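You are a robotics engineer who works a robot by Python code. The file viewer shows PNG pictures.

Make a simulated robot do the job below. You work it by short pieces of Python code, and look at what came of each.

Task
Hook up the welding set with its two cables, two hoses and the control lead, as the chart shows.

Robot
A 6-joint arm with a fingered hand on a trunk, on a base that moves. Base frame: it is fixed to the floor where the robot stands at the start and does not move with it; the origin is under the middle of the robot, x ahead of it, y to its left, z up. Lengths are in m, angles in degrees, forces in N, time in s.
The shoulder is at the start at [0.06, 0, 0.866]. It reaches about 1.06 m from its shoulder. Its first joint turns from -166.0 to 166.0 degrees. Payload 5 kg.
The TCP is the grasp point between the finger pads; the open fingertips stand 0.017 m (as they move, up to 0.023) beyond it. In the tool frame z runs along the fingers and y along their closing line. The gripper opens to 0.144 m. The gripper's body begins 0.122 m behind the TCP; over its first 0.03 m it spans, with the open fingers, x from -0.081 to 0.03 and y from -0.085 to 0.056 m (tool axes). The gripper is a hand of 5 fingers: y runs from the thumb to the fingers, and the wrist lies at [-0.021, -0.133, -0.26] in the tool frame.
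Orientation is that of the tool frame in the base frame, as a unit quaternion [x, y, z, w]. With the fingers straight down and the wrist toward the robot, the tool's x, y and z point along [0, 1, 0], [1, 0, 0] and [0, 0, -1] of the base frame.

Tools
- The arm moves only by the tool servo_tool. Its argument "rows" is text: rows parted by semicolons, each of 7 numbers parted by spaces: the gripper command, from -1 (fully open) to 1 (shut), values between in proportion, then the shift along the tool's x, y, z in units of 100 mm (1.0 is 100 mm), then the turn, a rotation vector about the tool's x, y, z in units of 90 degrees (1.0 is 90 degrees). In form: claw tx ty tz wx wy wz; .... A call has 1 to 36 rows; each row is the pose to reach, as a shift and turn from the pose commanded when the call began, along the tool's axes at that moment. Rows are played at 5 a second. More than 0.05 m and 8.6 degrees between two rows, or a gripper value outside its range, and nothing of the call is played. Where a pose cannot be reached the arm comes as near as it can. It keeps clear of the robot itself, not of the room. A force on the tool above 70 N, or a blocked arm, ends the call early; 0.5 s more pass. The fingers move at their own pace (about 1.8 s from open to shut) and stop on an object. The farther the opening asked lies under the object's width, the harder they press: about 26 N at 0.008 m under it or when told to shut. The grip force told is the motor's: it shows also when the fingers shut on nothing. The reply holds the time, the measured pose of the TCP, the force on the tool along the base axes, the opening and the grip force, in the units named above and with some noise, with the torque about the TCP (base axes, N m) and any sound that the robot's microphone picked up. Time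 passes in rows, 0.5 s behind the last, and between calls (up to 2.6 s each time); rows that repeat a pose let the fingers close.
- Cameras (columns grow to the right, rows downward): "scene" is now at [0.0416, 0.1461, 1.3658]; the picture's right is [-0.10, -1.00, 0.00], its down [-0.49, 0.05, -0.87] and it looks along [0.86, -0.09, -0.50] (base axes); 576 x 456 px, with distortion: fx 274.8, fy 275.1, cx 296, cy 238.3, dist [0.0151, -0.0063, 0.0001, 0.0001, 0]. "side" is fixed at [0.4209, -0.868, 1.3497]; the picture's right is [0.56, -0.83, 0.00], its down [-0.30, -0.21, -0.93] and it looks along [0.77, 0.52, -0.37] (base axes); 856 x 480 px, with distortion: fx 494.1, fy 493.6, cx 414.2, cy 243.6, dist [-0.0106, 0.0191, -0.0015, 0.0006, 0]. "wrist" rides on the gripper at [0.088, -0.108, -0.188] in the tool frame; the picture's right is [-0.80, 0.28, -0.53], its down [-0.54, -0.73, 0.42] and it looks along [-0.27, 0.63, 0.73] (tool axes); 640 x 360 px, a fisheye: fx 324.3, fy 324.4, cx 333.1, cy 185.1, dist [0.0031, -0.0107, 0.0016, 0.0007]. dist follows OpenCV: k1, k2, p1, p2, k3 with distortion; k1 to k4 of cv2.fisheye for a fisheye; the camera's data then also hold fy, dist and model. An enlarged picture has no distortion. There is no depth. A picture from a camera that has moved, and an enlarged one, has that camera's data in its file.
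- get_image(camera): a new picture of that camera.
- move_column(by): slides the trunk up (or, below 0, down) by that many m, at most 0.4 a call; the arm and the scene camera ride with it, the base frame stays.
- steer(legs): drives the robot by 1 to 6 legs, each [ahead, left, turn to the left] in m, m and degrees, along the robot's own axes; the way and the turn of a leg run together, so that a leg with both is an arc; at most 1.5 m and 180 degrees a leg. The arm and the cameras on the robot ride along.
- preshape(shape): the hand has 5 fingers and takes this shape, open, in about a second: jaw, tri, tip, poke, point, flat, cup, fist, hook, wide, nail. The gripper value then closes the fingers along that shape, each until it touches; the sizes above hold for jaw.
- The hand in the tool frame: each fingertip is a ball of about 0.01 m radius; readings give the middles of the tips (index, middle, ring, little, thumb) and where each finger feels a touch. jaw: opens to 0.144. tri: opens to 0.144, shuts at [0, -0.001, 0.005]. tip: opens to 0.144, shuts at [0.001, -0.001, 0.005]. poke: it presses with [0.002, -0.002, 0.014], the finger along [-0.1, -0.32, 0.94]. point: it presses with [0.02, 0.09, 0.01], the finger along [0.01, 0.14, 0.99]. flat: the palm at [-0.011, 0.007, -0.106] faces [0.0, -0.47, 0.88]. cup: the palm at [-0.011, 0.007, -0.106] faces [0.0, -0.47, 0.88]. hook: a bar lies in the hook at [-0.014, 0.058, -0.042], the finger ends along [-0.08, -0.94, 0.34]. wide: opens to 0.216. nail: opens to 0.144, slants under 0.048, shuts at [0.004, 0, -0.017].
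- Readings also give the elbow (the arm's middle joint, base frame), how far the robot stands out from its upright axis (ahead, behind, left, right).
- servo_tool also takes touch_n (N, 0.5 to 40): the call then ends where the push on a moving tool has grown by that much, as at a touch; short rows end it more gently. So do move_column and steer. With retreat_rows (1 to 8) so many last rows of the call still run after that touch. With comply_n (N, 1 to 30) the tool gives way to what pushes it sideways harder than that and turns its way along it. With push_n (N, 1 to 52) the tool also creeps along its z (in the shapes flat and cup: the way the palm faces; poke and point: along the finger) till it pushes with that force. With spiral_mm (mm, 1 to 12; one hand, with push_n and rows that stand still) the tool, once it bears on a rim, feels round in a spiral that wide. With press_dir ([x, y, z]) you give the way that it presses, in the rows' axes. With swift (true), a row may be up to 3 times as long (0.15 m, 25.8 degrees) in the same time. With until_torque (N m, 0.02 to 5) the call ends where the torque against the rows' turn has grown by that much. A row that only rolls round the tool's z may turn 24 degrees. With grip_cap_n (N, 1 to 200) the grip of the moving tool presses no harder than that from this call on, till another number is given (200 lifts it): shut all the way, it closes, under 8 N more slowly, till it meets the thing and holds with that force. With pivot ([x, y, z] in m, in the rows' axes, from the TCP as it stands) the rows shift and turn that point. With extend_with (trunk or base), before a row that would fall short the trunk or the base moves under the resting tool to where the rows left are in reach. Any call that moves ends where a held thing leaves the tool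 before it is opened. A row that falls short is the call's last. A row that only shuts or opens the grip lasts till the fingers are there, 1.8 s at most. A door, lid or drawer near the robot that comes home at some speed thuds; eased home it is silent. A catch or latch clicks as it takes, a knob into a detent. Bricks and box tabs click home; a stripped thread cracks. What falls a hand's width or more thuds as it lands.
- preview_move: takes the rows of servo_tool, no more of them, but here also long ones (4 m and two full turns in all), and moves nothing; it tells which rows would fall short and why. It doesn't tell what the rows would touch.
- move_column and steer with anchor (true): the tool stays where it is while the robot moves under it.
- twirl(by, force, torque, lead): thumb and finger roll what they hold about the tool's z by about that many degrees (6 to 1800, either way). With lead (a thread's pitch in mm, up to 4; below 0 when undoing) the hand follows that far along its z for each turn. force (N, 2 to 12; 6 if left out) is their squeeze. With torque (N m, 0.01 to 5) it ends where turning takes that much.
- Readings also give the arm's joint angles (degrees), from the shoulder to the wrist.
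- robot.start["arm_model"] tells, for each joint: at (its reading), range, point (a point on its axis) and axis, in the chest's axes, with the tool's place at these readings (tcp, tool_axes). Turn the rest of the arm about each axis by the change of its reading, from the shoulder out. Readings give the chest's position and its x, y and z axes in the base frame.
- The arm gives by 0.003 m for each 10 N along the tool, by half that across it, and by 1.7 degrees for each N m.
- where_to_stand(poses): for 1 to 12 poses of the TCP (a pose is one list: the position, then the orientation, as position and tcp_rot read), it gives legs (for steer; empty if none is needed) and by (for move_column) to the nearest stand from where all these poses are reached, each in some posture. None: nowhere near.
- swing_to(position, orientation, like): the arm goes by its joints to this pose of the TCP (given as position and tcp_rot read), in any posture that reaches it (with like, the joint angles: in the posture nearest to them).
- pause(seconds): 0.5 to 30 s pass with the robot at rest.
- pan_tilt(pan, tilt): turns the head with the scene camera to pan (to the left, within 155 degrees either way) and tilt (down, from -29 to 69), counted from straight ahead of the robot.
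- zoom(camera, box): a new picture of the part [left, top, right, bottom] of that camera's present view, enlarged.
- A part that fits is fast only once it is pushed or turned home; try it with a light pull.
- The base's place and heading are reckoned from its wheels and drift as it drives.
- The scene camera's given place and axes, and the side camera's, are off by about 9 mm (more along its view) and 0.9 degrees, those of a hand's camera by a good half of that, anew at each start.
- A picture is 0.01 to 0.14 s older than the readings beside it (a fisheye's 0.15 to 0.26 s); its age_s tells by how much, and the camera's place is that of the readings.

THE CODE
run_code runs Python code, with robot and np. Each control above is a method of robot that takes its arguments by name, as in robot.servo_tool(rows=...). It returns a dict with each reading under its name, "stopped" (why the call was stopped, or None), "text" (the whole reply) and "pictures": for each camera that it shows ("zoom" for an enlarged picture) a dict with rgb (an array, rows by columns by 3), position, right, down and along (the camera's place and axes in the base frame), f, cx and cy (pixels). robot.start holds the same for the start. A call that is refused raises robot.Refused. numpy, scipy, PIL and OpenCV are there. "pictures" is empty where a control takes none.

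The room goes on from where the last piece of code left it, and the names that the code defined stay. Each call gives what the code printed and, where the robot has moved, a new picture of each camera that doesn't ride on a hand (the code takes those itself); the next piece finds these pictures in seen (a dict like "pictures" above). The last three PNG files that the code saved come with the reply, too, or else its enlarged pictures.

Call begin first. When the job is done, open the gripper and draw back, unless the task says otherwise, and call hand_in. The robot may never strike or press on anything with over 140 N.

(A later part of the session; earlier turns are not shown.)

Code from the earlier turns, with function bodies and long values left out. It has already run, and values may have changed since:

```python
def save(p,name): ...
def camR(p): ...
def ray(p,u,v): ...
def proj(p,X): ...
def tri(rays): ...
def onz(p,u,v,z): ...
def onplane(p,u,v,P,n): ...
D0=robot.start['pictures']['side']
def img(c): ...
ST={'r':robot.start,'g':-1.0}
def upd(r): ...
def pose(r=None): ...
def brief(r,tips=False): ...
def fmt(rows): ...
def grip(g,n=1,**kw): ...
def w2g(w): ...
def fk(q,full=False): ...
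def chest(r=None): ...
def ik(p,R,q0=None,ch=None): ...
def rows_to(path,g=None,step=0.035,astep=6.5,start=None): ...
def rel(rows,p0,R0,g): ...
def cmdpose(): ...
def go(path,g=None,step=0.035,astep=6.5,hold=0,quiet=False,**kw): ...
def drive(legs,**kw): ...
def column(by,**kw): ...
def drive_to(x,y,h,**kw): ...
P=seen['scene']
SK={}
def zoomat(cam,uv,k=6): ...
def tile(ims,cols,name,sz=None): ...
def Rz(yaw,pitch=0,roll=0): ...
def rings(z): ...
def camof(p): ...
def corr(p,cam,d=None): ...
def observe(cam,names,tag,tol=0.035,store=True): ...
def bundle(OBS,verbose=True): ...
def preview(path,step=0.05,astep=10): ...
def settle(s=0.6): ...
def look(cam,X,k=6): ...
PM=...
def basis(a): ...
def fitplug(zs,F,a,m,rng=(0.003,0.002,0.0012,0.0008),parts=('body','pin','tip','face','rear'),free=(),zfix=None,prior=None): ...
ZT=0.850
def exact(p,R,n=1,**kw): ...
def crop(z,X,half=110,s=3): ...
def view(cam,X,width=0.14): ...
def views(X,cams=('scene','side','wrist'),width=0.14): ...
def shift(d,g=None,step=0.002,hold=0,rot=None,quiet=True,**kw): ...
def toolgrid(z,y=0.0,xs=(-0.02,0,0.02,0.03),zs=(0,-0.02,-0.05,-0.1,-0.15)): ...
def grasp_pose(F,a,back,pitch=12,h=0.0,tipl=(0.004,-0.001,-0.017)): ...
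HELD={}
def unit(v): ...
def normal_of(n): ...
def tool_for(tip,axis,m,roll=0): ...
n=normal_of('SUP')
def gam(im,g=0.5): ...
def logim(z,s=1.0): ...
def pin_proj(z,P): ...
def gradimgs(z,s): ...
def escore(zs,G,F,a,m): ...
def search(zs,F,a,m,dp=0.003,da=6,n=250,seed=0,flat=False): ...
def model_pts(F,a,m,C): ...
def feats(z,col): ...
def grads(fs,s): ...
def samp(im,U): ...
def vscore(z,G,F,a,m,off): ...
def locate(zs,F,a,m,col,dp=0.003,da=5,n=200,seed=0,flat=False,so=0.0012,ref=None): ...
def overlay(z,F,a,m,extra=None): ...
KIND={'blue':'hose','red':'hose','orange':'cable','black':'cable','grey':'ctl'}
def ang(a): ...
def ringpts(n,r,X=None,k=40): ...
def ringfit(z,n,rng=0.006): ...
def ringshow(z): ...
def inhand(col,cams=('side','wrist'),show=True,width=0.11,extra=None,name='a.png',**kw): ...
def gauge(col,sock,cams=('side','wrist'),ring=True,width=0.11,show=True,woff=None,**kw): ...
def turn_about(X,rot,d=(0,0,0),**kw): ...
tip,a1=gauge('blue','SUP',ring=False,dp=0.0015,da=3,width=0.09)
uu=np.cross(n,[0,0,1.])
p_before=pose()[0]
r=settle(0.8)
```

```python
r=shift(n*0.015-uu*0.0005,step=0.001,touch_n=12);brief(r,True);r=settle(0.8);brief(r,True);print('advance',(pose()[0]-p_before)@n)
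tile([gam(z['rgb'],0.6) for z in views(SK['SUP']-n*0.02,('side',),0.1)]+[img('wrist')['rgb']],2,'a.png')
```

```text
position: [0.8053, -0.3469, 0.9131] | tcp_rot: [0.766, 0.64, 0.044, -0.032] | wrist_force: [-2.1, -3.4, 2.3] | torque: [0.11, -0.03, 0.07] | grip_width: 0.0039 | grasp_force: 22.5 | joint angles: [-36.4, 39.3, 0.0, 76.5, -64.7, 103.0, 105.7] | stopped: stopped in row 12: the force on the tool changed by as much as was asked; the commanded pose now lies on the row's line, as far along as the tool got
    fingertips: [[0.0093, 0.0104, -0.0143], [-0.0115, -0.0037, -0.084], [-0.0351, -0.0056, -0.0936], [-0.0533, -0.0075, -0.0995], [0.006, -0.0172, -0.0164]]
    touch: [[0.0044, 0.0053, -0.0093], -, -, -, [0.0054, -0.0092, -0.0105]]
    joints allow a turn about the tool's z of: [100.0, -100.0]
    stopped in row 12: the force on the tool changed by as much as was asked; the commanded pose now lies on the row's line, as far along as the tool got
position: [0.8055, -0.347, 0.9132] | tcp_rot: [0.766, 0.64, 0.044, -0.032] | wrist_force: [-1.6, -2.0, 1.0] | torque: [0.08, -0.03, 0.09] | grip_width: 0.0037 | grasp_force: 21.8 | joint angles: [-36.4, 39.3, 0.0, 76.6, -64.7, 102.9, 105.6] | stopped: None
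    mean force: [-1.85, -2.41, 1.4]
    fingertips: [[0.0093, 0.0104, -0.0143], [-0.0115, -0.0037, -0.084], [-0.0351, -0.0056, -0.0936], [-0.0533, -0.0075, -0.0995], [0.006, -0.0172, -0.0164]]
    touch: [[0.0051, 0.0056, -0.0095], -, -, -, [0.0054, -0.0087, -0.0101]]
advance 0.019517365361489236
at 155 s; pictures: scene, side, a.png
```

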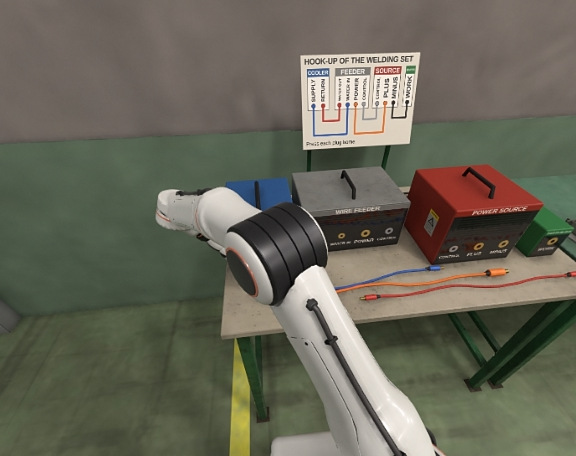

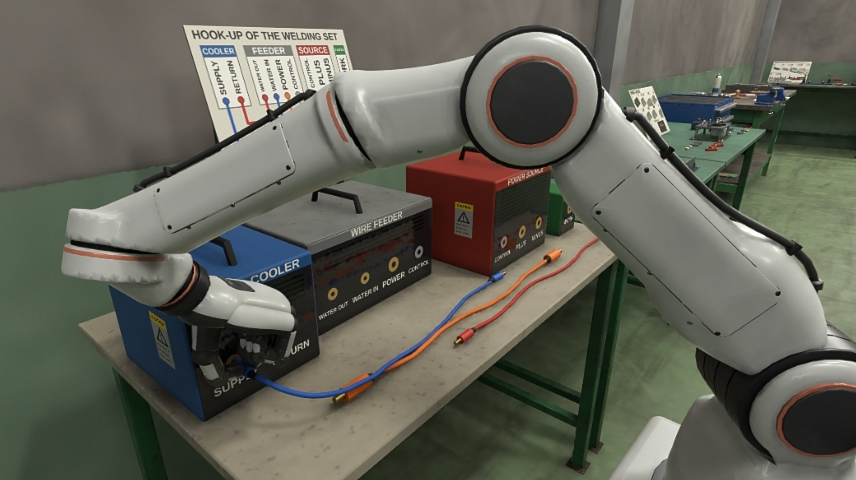

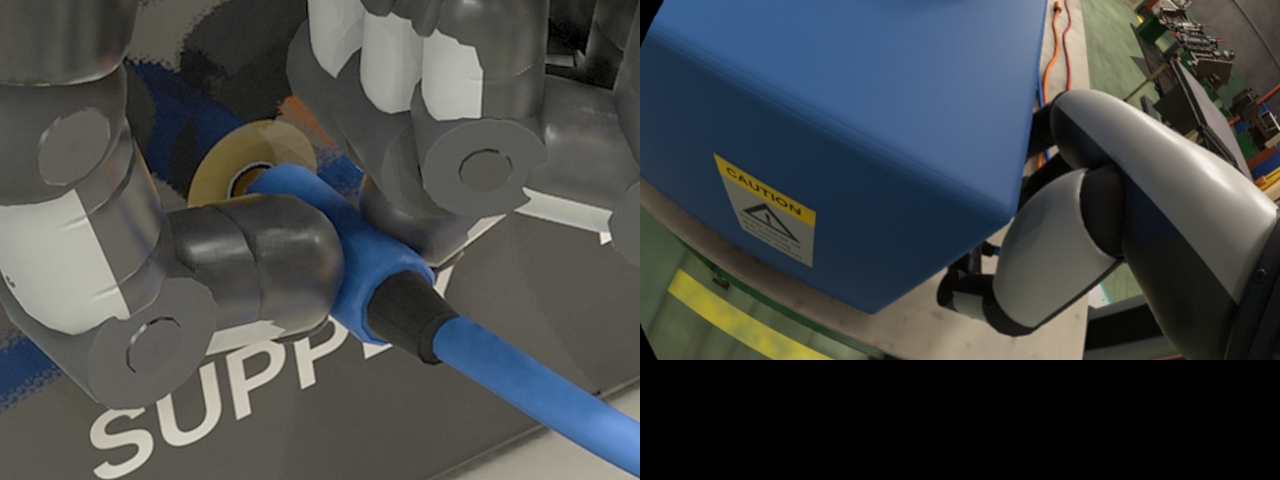

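```python
def extra_lines(r):
    known=('clock','position','tcp_rot','wrist_force','torque','grip_width','grasp_force','shape','fingertips','joint angles','elbow','trunk travel','robot x','stands out','chest','head pan','mean force','touch:','joints allow')
    return [l for l in r['text'].split('\n') if not l.startswith(known)]
def press(nn,steps,d=0.0015,fmax=30,p0=None,cen=True):
    uu=np.cross(nn,[0,0,1.]);p0=pose()[0] if p0 is None else p0;lat=np.zeros(3)
    for k in range(steps):
        r=shift(nn*d+lat,step=0.001,hold=2);f=np.array(r.get('mean force',r['wrist_force']))
        ex=extra_lines(r)
        print('adv %.1f F(right,in,up) %s T %s tips %s %s'%((pose()[0]-p0)@nn*1000,np.array([f@uu,f@nn,f[2]]).round(1),r['torque'],[r['fingertips'][0][0],r['fingertips'][4][0]],ex))
        if cen: lat=np.clip((f@uu)*0.0001,-.0004,.0004)*uu+np.array([0,0,np.clip((f[2]+0.4)*0.00012,-.0004,.0004)])
        if -f@nn>fmax or r['stopped'] or any('click' in l for l in ex): break
    return r
shift(-uu*0.0004+[0,0,0.0005])
r=press(n,7,p0=p_before,fmax=24)
tile([gam(z['rgb'],0.6) for z in views(SK['SUP']-n*0.02,('side',),0.1)]+[img('wrist')['rgb']],2,'a.png')
```

```text
adv 19.7 F(right,in,up) [-0.2 -8.1 -0. ] T [0.12, 0.0, 0.04] tips [0.0093, 0.006] []
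adv 19.9 F(right,in,up) [-0.7 -9.7  0.1] T [0.12, -0.03, 0.07] tips [0.0077, 0.006] []
adv 18.8 F(right,in,up) [ -0.7 -11.    0.5] T [0.13, -0.02, 0.08] tips [0.0077, 0.0056] []
adv 20.1 F(right,in,up) [  0.2 -13.7   0.9] T [0.2, -0.02, 0.05] tips [0.0077, 0.005] []
adv 20.6 F(right,in,up) [ -0.9 -15.2   0.7] T [0.16, -0.03, 0.08] tips [0.0077, 0.005] []
adv 22.3 F(right,in,up) [ -0.4 -16.8   0.6] T [0.17, -0.01, 0.05] tips [0.0077, 0.005] []
adv 25.0 F(right,in,up) [ -0.2 -16.7   0.2] T [0.23, -0.02, 0.03] tips [0.0077, 0.005] []
at 162 s; pictures: scene, side, a.png
```

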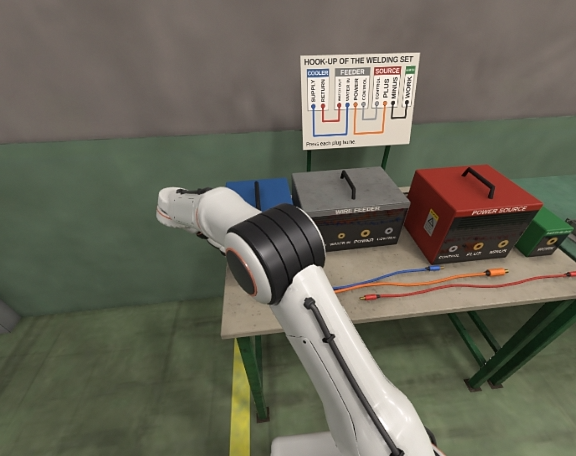

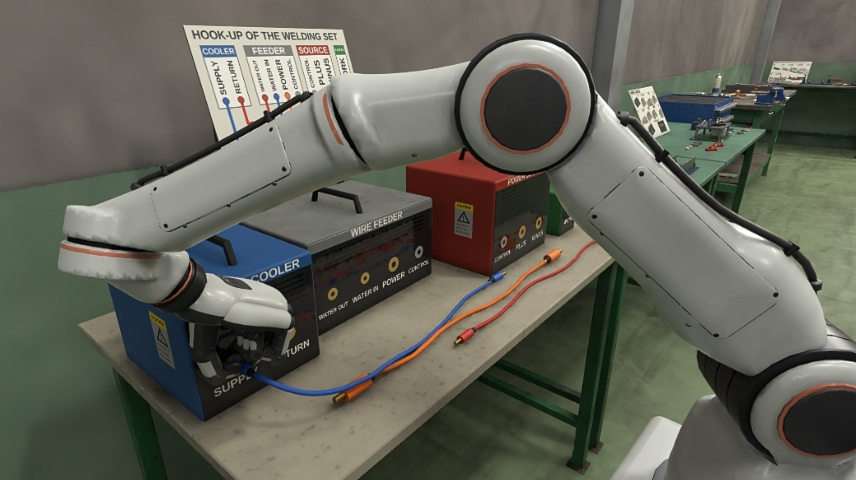

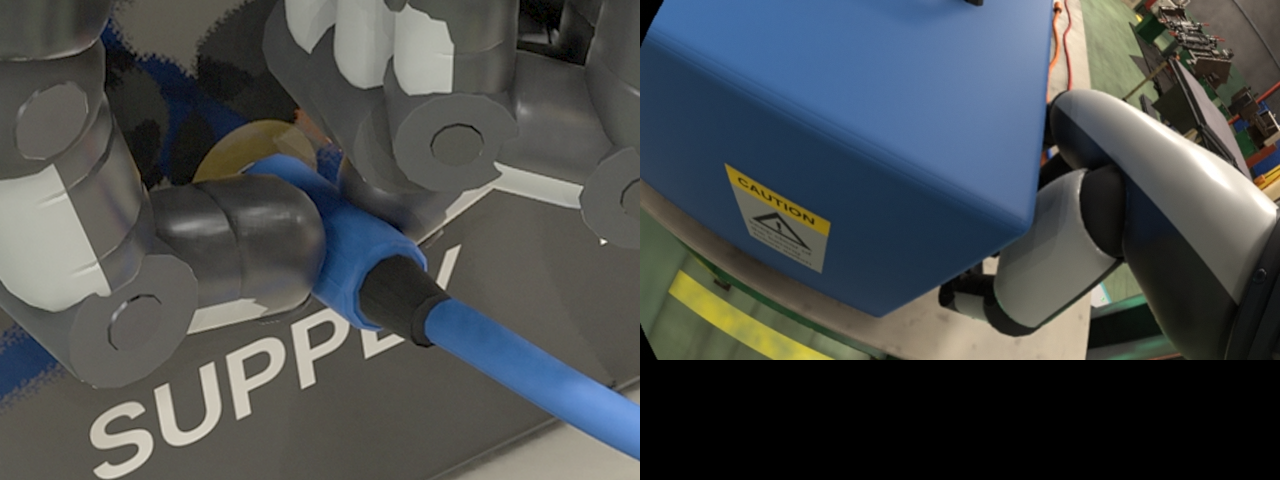

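```python
r=press(n,6,p0=p_before,fmax=23)
def seat(col,sock,cams=('side',),width=0.1):
    m=PM[KIND[col]];nn=normal_of(sock);zs=views(SK[sock]-nn*0.02,cams,width)
    F1,a1,q=locate(zs,SK[sock]-nn*0.001,nn,m,col,dp=0.0015,da=1.5,so=0.0006)
    ims=[]
    for z in zs: z['off']=0;ims.append(overlay(z,SK[sock],nn,m))
    # gap along the axis, from the first view
    z=zs[0];u0=pin_proj(z,SK[sock]-nn*0.025);u1=pin_proj(z,SK[sock]-nn*0.026);u=pin_proj(z,F1-a1*0.025)
    print(sock,'gap mm %.1f'%((u-u0)@(u1-u0)/((u1-u0)@(u1-u0))),q);return ims
tile(seat('blue','SUP')+[img('wrist')['rgb']],2,'a.png')
```

```text
adv 27.7 F(right,in,up) [ -0.1 -13.9   0.8] T [0.21, -0.01, -0.05] tips [0.0083, 0.0021] []
adv 29.7 F(right,in,up) [  0.  -13.3   0.3] T [0.19, -0.02, -0.06] tips [0.0083, 0.0007] []
adv 29.9 F(right,in,up) [  0.8 -16.2   0.6] T [0.2, 0.02, -0.02] tips [0.0083, 0.0007] []
adv 30.0 F(right,in,up) [  2.3 -16.9   0.8] T [0.25, 0.0, -0.03] tips [0.0083, 0.0007] []
adv 30.7 F(right,in,up) [  0.9 -14.8   1.3] T [0.24, -0.02, -0.06] tips [0.0083, 0.0006] []
adv 32.2 F(right,in,up) [  0.8 -17.3   1. ] T [0.25, -0.04, -0.07] tips [0.0083, -0.0013] []
SUP gap mm 3.6 (array([0.26]), array([], dtype=float64))
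at 167 s; pictures: scene, side, a.png
```

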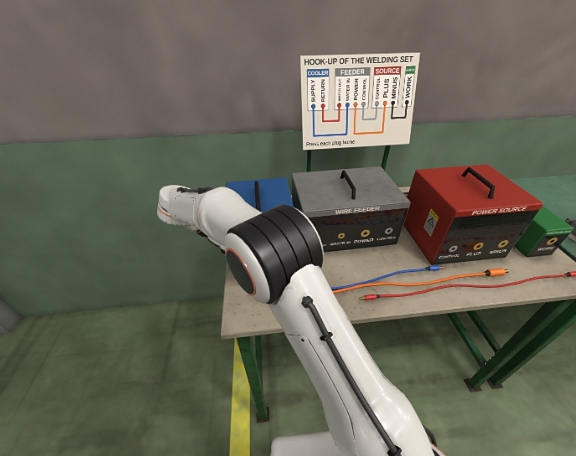

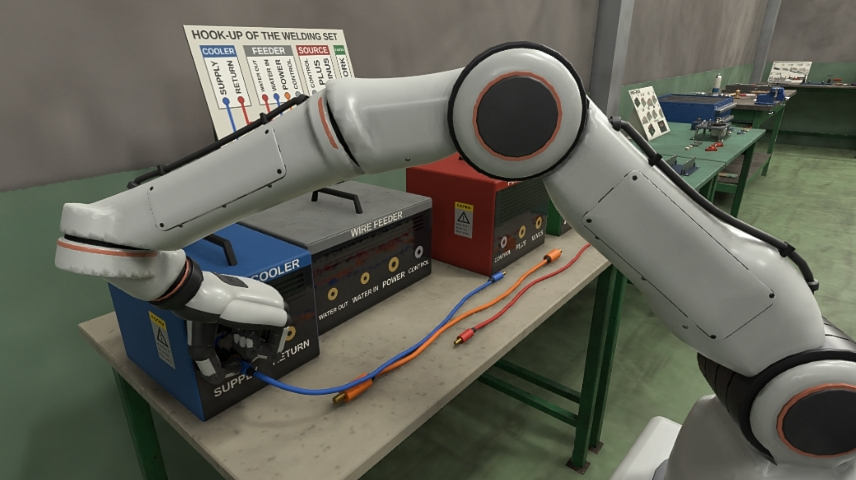

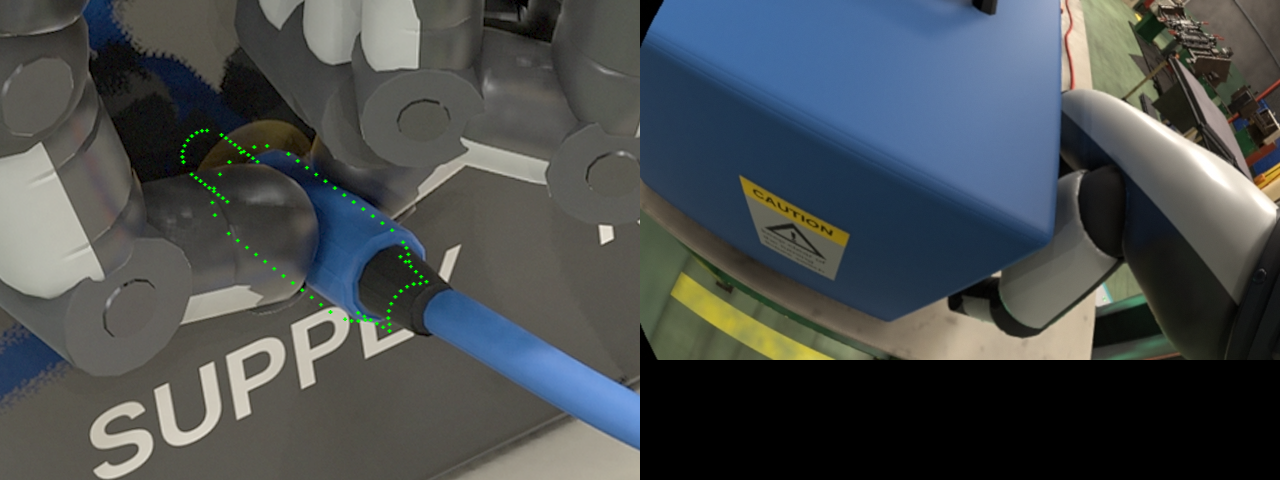

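```python
r=shift(-n*0.007,step=0.002,hold=2);brief(r,True)
r=grip(w2g(0.036),3,grip_cap_n=200);brief(r,True)
r=shift(-n*0.03+[0,0,0.012],step=0.006);r=shift(-n*0.05+[0,0,0.04],step=0.015);r=settle(1);brief(r)
tile(seat('blue','SUP',('side','wrist'))+[gam(view(c,SK['SUP']-n*0.01,0.06)['rgb'],0.6) for c in('side','wrist')],2,'a.png')
```

```text
position: [0.8066, -0.3342, 0.9164] | tcp_rot: [0.768, 0.638, 0.042, -0.033] | wrist_force: [-1.4, -3.9, -2.2] | torque: [0.03, -0.02, 0.0] | grip_width: 0.0036 | grasp_force: 22.4 | joint angles: [-35.7, 41.2, 0.0, 73.0, -65.5, 104.6, 103.7] | stopped: None
    mean force: [-0.68, -3.6, -1.49]
    fingertips: [[0.0097, 0.0105, -0.0147], [-0.0115, -0.0037, -0.084], [-0.0351, -0.0056, -0.0936], [-0.0533, -0.0075, -0.0995], [-0.0003, -0.0162, -0.0185]]
    touch: [[0.0046, 0.0053, -0.0084], -, -, -, [-0.0007, -0.0075, -0.0102]]
    joints allow a turn about the tool's z of: [110.0, -100.0]
position: [0.8064, -0.3334, 0.9179] | tcp_rot: [0.766, 0.641, 0.045, -0.034] | wrist_force: [-0.9, -0.4, 1.2] | torque: [0.13, -0.02, 0.04] | grip_width: 0.0375 | grasp_force: 0.2 | joint angles: [-35.8, 41.0, 0.0, 73.2, -65.6, 104.3, 103.8] | stopped: None
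    mean force: [0.17, -1.25, -0.37]
    fingertips: [[0.0032, 0.0279, -0.0155], [-0.012, -0.0048, -0.0666], [-0.0365, -0.0097, -0.0779], [-0.0517, -0.0125, -0.0882], [0.0028, -0.0306, -0.0184]]
    touch: [-, -, -, -, [0.0296, -0.0446, -0.1108]]
    joints allow a turn about the tool's z of: [110.0, -100.0]
position: [0.7996, -0.4138, 0.9694] | tcp_rot: [0.767, 0.64, 0.043, -0.033] | wrist_force: [-0.2, 0.8, 0.0] | torque: [-0.02, -0.01, 0.02] | grip_width: 0.0369 | grasp_force: 0.1 | joint angles: [-39.7, 27.1, 0.0, 87.7, -65.0, 106.4, 106.1] | stopped: None
    mean force: [0.17, -0.16, -0.06]
SUP gap mm 3.4 (array([0.07, 0.33]), array([ 0.7, -0.9]))
at 175 s; pictures: scene, side, a.png
```

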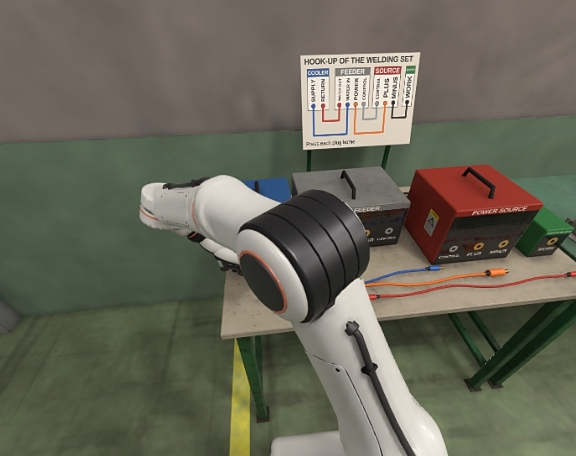

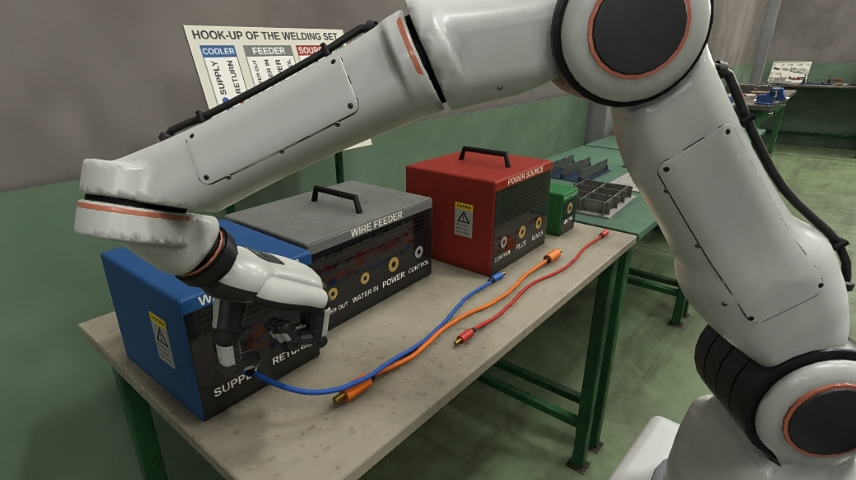

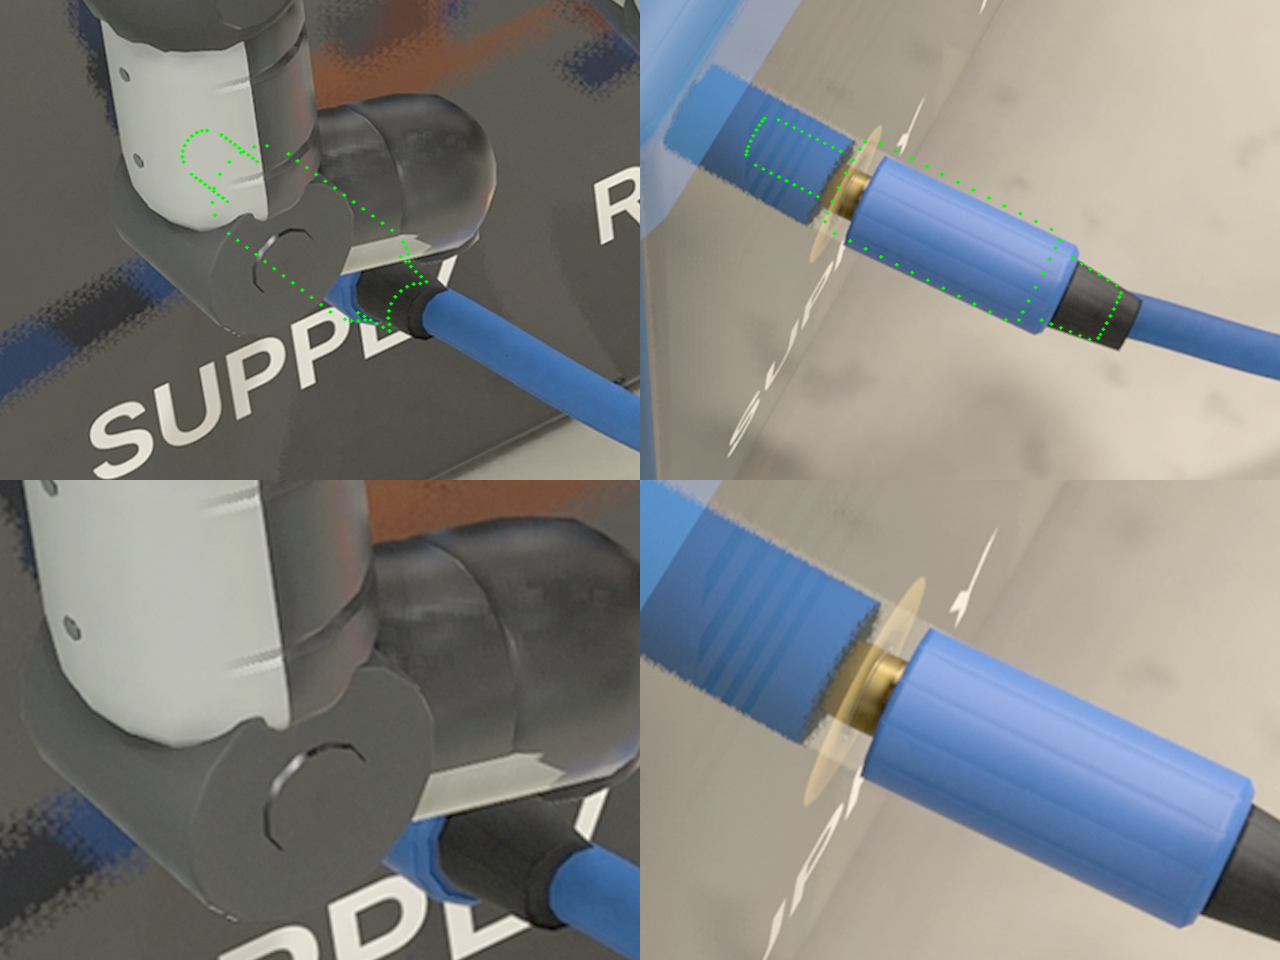

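```python
def push_pose(col,sock,back,lean=40,dyaw=0):
    m=PM[KIND[col]];nn=normal_of(sock);R=Rz(np.degrees(np.arctan2(nn[1],nn[0]))+dyaw,lean)
    X=SK[sock]-nn*(m['L']+back);return X-R.apply([0,-0.0005,0.005]),R
pp,Rp=push_pose('blue','SUP',0.014)
upd(robot.preshape(shape='tip'));grip(w2g(0.035),2)
path=[(pp+[0,0,0.06]-n*0.02,Rp),(pp+[0,0,0.03],Rp)];print(preview(path+[(pp+n*0.01,Rp)])['text'])
ST['cmd']=pose();go(path,step=0.02,astep=5,quiet=True);exact(pp+[0,0,0.03],Rp)
r=go((pp,Rp),step=0.005,touch_n=5);r=settle();brief(r,True)
tile([gam(z['rgb'],0.6) for z in views(SK['SUP']-n*0.035,('side','wrist'),0.12)],2,'a.png')
```

```text
every row is in reach
fingertips at the last pose, as now bent (base frame): [[0.831, -0.355, 0.928], [0.794, -0.408, 0.976], [0.786, -0.432, 0.969], [0.782, -0.451, 0.965], [0.775, -0.351, 0.929]]
err [ 0.3387  0.1494 -0.1966] [-0.37  0.01  0.04]
position: [0.8035, -0.3658, 0.9312] | tcp_rot: [0.697, 0.63, 0.252, -0.231] | wrist_force: [0.3, -0.3, 0.4] | torque: [-0.02, -0.01, 0.01] | grip_width: 0.0349 | grasp_force: 0.1 | joint angles: [-45.7, 24.3, 0.0, 109.1, -81.7, 77.5, 159.8] | stopped: None
    joints allow a turn about the tool's z of: [50.0, -90.0]
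position: [0.8034, -0.3662, 0.9312] | tcp_rot: [0.697, 0.63, 0.252, -0.231] | wrist_force: [0.3, 1.2, 0.6] | torque: [0.0, 0.02, 0.03] | grip_width: 0.0349 | grasp_force: 0.0 | joint angles: [-45.7, 24.3, 0.0, 109.1, -81.7, 77.5, 159.8] | stopped: None
    mean force: [0.02, 0.1, 0.0]
    fingertips: [[-0.0001, 0.0268, 0.0056], [-0.012, -0.0048, -0.0666], [-0.0348, -0.0099, -0.0784], [-0.0523, -0.012, -0.0868], [0.0001, -0.0296, 0.0048]]
at 184 s; pictures: scene, side, a.png
```

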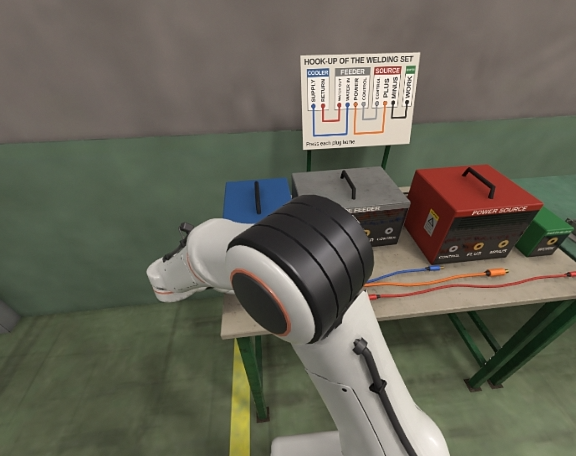

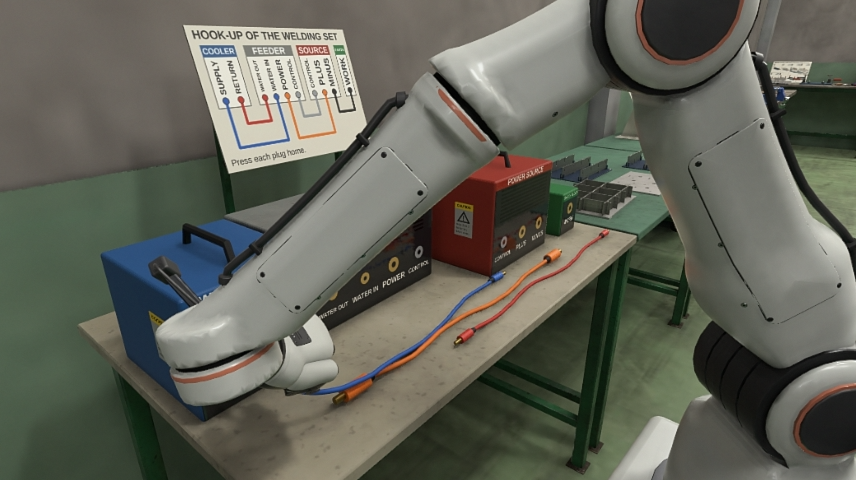

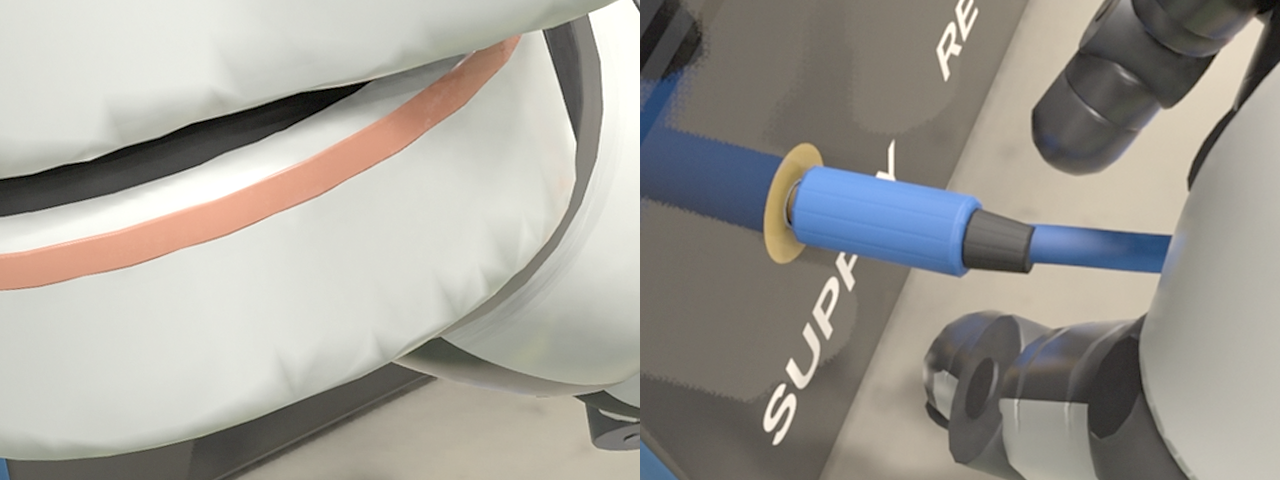

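```python
r=grip(1,4,grip_cap_n=24);brief(r,True)
i1=gam(view('wrist',SK['SUP']-n*0.03,0.1)['rgb'],0.6)
def press(nn,steps,d=0.0015,fmax=30,p0=None,cen=True):
    uu=np.cross(nn,[0,0,1.]);p0=pose()[0] if p0 is None else p0;lat=np.zeros(3)
    for k in range(steps):
        r=shift(nn*d+lat,step=0.001,hold=2);f=np.array(r.get('mean force',r['wrist_force']))
        ex=extra_lines(r)
        print('adv %.1f F %s T %s tips %s %s'%((pose()[0]-p0)@nn*1000,np.array([f@uu,f@nn,f[2]]).round(1),r['torque'],(np.array([r['fingertips'][0],r['fingertips'][4]]).ravel()*1000).round().astype(int),ex))
        if cen: lat=np.clip((f@uu)*0.0001,-.0004,.0004)*uu+np.array([0,0,np.clip((f[2]+0.4)*0.00012,-.0004,.0004)])
        if -f@nn>fmax or r['stopped'] or any('click' in l for l in ex): break
    return r
r=press(n,10,d=0.002,fmax=30)
tile([i1,gam(view('wrist',SK['SUP']-n*0.03,0.1)['rgb'],0.6)],2,'a.png')
```

```text
position: [0.804, -0.3693, 0.9304] | tcp_rot: [0.698, 0.629, 0.254, -0.23] | wrist_force: [-0.9, -4.4, 1.3] | torque: [-0.04, 0.04, 0.0] | grip_width: 0.0 | grasp_force: 24.0 | joint angles: [-45.9, 24.3, 0.0, 109.3, -82.0, 77.9, 160.1] | stopped: None
    mean force: [0.21, -2.11, 0.53]
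    fingertips: [[0.0028, 0.0085, 0.0064], [-0.0116, -0.0056, -0.0766], [-0.0353, -0.0092, -0.0879], [-0.0508, -0.0092, -0.0952], [-0.0002, -0.014, 0.0054]]
    joints allow a turn about the tool's z of: [50.0, -90.0]
adv 0.3 F [ 0.4 -6.3  2.2] T [-0.05, -0.01, -0.02] tips [  3   8   7   0 -14   5] []
adv 1.3 F [  0.6 -10.4   1.8] T [-0.09, 0.03, 0.03] tips [  3   8   6   0 -14   5] []
adv 2.4 F [  0.1 -14.8   1.1] T [-0.11, 0.05, 0.01] tips [  3   8   6   0 -14   5] []
adv 4.7 F [ -1.  -13.6   1.6] T [-0.09, 0.05, 0.03] tips [  3   6   5  -2 -12   5] []
adv 4.0 F [  0.7 -17.8   2.3] T [-0.16, 0.01, 0.05] tips [  3   6   5  -2 -12   5] []
adv 4.8 F [ -1.6 -18.    1.7] T [-0.12, -0.03, 0.09] tips [  3   6   5  -2 -12   5] ['heard: snap']
adv 8.3 F [ -0.9 -21.6   2.2] T [-0.18, 0.04, 0.08] tips [  3   6   5  -2 -12   5] []
OFF TARGET [ 0.0007 -0.0133 -0.0008]
adv 5.8 F [ -1.3 -23.1   2.6] T [-0.21, 0.06, 0.06] tips [  3   6   5  -3 -13   5] []
adv 9.3 F [ -0.3 -25.4   1.5] T [-0.22, 0.04, 0.03] tips [  3   6   5  -3 -13   5] []
adv 9.5 F [ -0.6 -30.4   2.9] T [-0.3, 0.03, -0.01] tips [  3   6   6  -5 -12   5] []
at 198 s; pictures: scene, side, a.png
```

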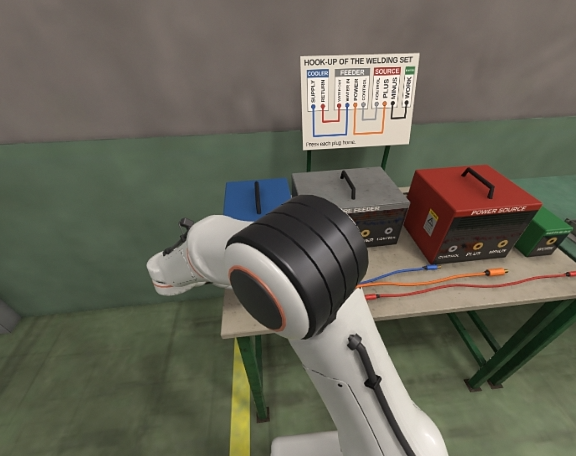

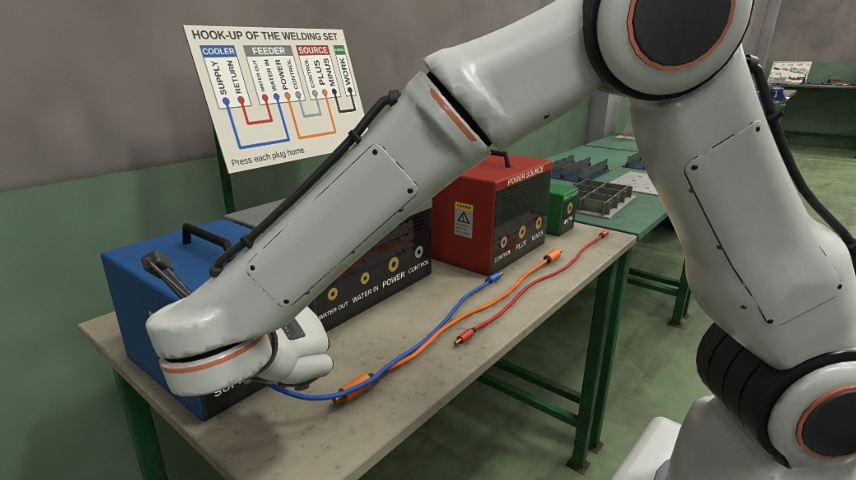

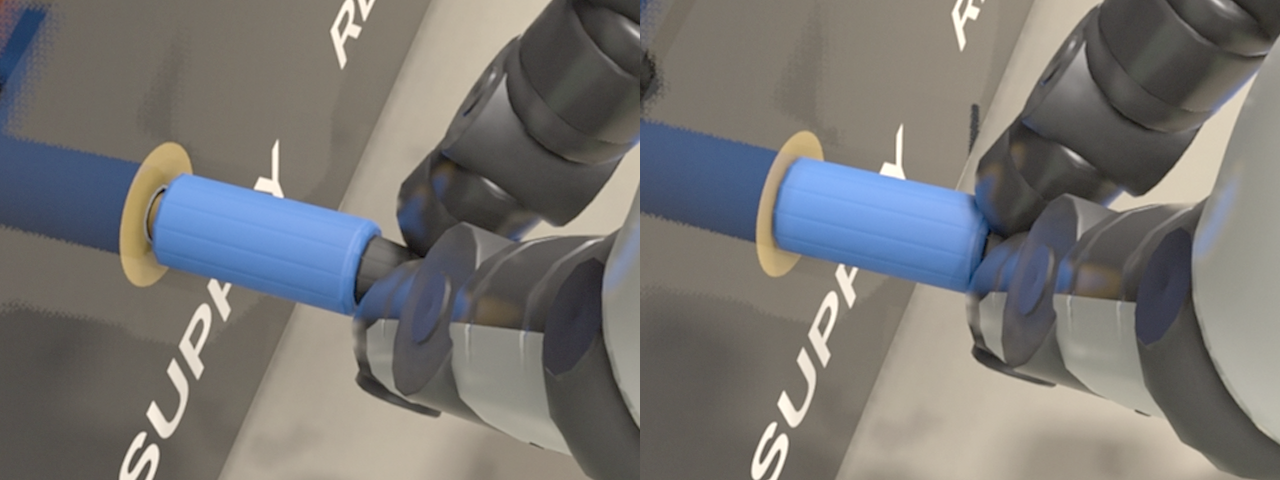

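```python
def unload(nn,maxn=12):
    for k in range(maxn):
        f=np.array(ST['r'].get('mean force',ST['r']['wrist_force']))@nn
        if f>-3: break
        shift(-nn*float(np.clip(-f*0.0004,0.001,0.008)),step=0.002,hold=2)
    print('unloaded',f)
unload(n);grip(w2g(0.035),3,grip_cap_n=200);r=shift([0,0,0.035]-n*0.005,step=0.007);settle();ST['cmd']=pose()
i1=gam(view('wrist',SK['SUP']-n*0.02,0.08)['rgb'],0.6)
path=[(pose()[0]+[0,0,0.08]-n*0.03,Rz(100,15)),([1.0,-0.45,1.12],Rz(150,0)),([1.2,-0.45,1.2],Rz(174,0))];print(preview(path)['text'])
go(path);settle()
def overview(X=(1.3,-0.48,0.86),w=1.3,cam='scene'):
    return view(cam,X,w)
tile([i1,img('wrist')['rgb']],2,'a.png')
```

```text
OFF TARGET [-0.0007  0.0123  0.0009]
unloaded -2.3101937611802548
every row is in reach
fingertips at the last pose, as now bent (base frame): [[1.204, -0.425, 1.193], [1.212, -0.459, 1.266], [1.235, -0.467, 1.278], [1.251, -0.469, 1.286], [1.198, -0.482, 1.195]]
position: [1.2037, -0.4549, 1.1991] | tcp_rot: [0.056, 0.998, 0.001, -0.001] | wrist_force: [-0.3, 0.3, -0.5] | torque: [0.01, -0.01, -0.01] | grip_width: 0.0378 | grasp_force: 0.1 | joint angles: [26.2, -1.6, 0.0, 91.4, 1.7, 68.7, -54.3] | stopped: None
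    joints allow a turn about the tool's z of: [130.0, -80.0]
at 210 s; pictures: scene, side, a.png
```

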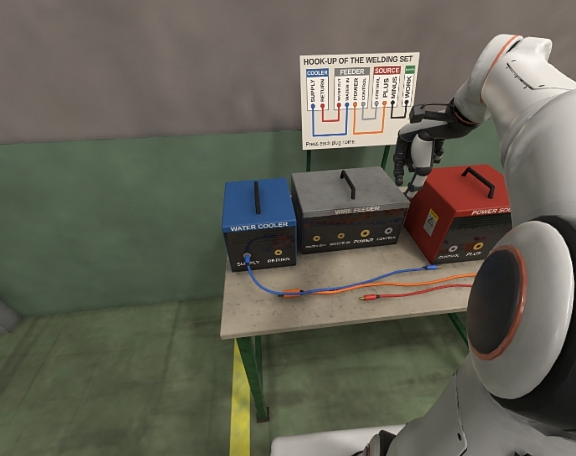

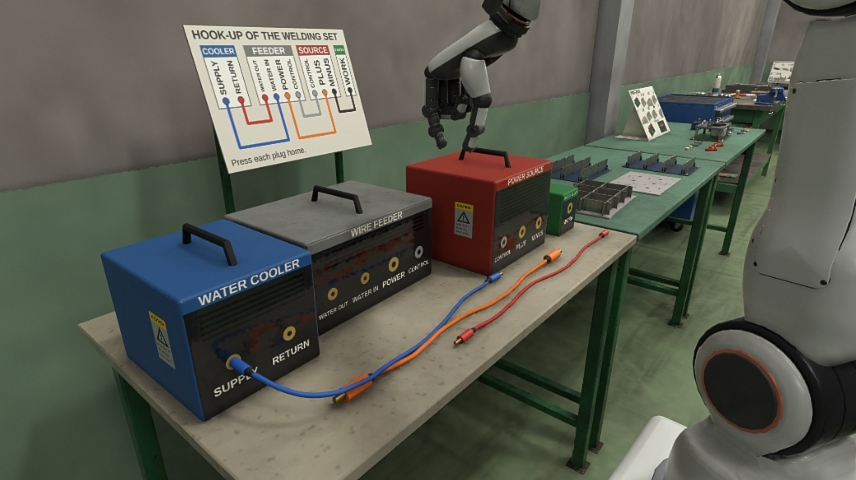

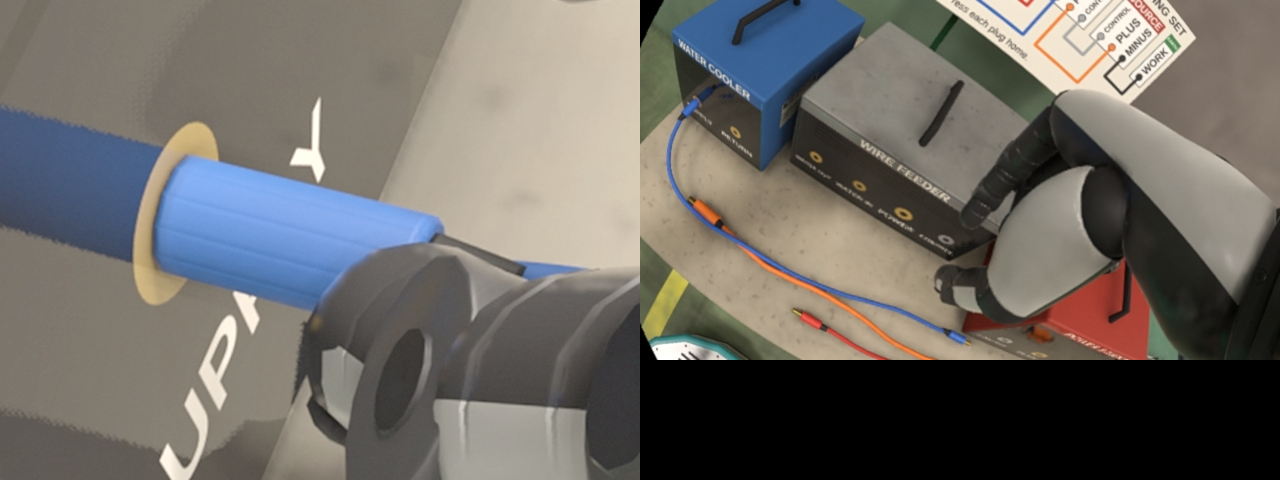

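```python
Dc=corr(D0,'side')
def onpanel(p,uv,s): return onplane(p,*uv,SK[s],normal_of(s))
for nm,s,pts in [('cool','SUP',[(204,421),(319,354),(182,304),(311,252)]),('feed','WIN',[(431,274),(431,197),(309,245)]),('src','PLUS',[(491,276),(543,243),(496,182),(552,160)]),('earth','WORK',[(559,236),(573,228),(563,196),(578,187)])]:
    nn=normal_of(s);uu=np.cross(nn,[0,0,1.]);print(nm,[(round((onpanel(Dc,q,s)-SK[s])@uu,3),round(onpanel(Dc,q,s)[2],3)) for q in pts])
for nm,s,q,z in [('cool back','SUP',(101,255),1.05),('feed back','WIN',(224,215),1.03),('feed back','WIN',(352,180),1.03),('src back','PLUS',(406,164),1.07)]:
    X=onz(Dc,*q,z);nn=normal_of(s);uu=np.cross(nn,[0,0,1.]);print(nm,(X-SK[s])@uu,(X-SK[s])@nn)
Pc=corr(P,'scene')
for q in [(236,330),(400,325),(575,319)]: print('edge',onz(Pc,*q,ZT))
for q in [(367,465),(637,235),(79,324)]: print('edge',onz(Dc,*q,ZT))
for q,s in [((329,150),0),((451,148),0),((332,55),0),((455,53),0)]: pass
print('chart',[tri([ray(Pc,*a),ray(Dc,*b)]) for a,b in [((329,150),(228,173)),((331,55),(183,25)),((455,53),(356,28))]])
print('handles',[tri([ray(Pc,*a),ray(Dc,*b)])[0] for a,b in [((280,205),(227,243)),((379,192),(357,197)),((523,194),(506,153))]])
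```

```text
cool [(np.float64(-0.058), np.float64(0.859)), (np.float64(0.154), np.float64(0.859)), (np.float64(-0.055), np.float64(1.045)), (np.float64(0.158), np.float64(1.048))]
feed [(np.float64(0.218), np.float64(0.854)), (np.float64(0.218), np.float64(1.042)), (np.float64(-0.13), np.float64(1.037))]
src [(np.float64(-0.138), np.float64(0.855)), (np.float64(0.126), np.float64(0.855)), (np.float64(-0.138), np.float64(1.078)), (np.float64(0.134), np.float64(1.08))]
earth [(np.float64(-0.054), np.float64(0.855)), (np.float64(0.042), np.float64(0.852)), (np.float64(-0.056), np.float64(0.971)), (np.float64(0.044), np.float64(0.975))]
cool back -0.057240133405935846 0.2481522193270859
feed back -0.11368604936978538 0.2879982766711389
feed back 0.25434824482391294 0.28430000033538766
src back -0.09237476438891677 0.29520157805102404
edge [ 0.6979 -0.5256  0.85  ]
edge [ 1.1526 -0.5879  0.85  ]
edge [ 1.6496 -0.6525  0.85  ]
edge [ 0.8181 -0.5474  0.85  ]
edge [ 1.8864 -0.6759  0.85  ]
edge [0.7921 0.1492 0.85  ]
chart [(array([1.0871, 0.0184, 1.1069]), [0.0012369343526637587, 0.0012369343526638845]), (array([1.0935, 0.1007, 1.3953]), [0.0008150318171786354, 0.0008150318171783824]), (array([ 1.4473, -0.0445,  1.402 ]), [0.009103553120464623, 0.009103553120464581])]
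handles [array([ 0.8605, -0.2723,  1.0821]), array([ 1.1869, -0.2448,  1.0704]), array([ 1.5358, -0.4085,  1.1197])]
at 210 s; pictures: none, as the robot has not moved
```

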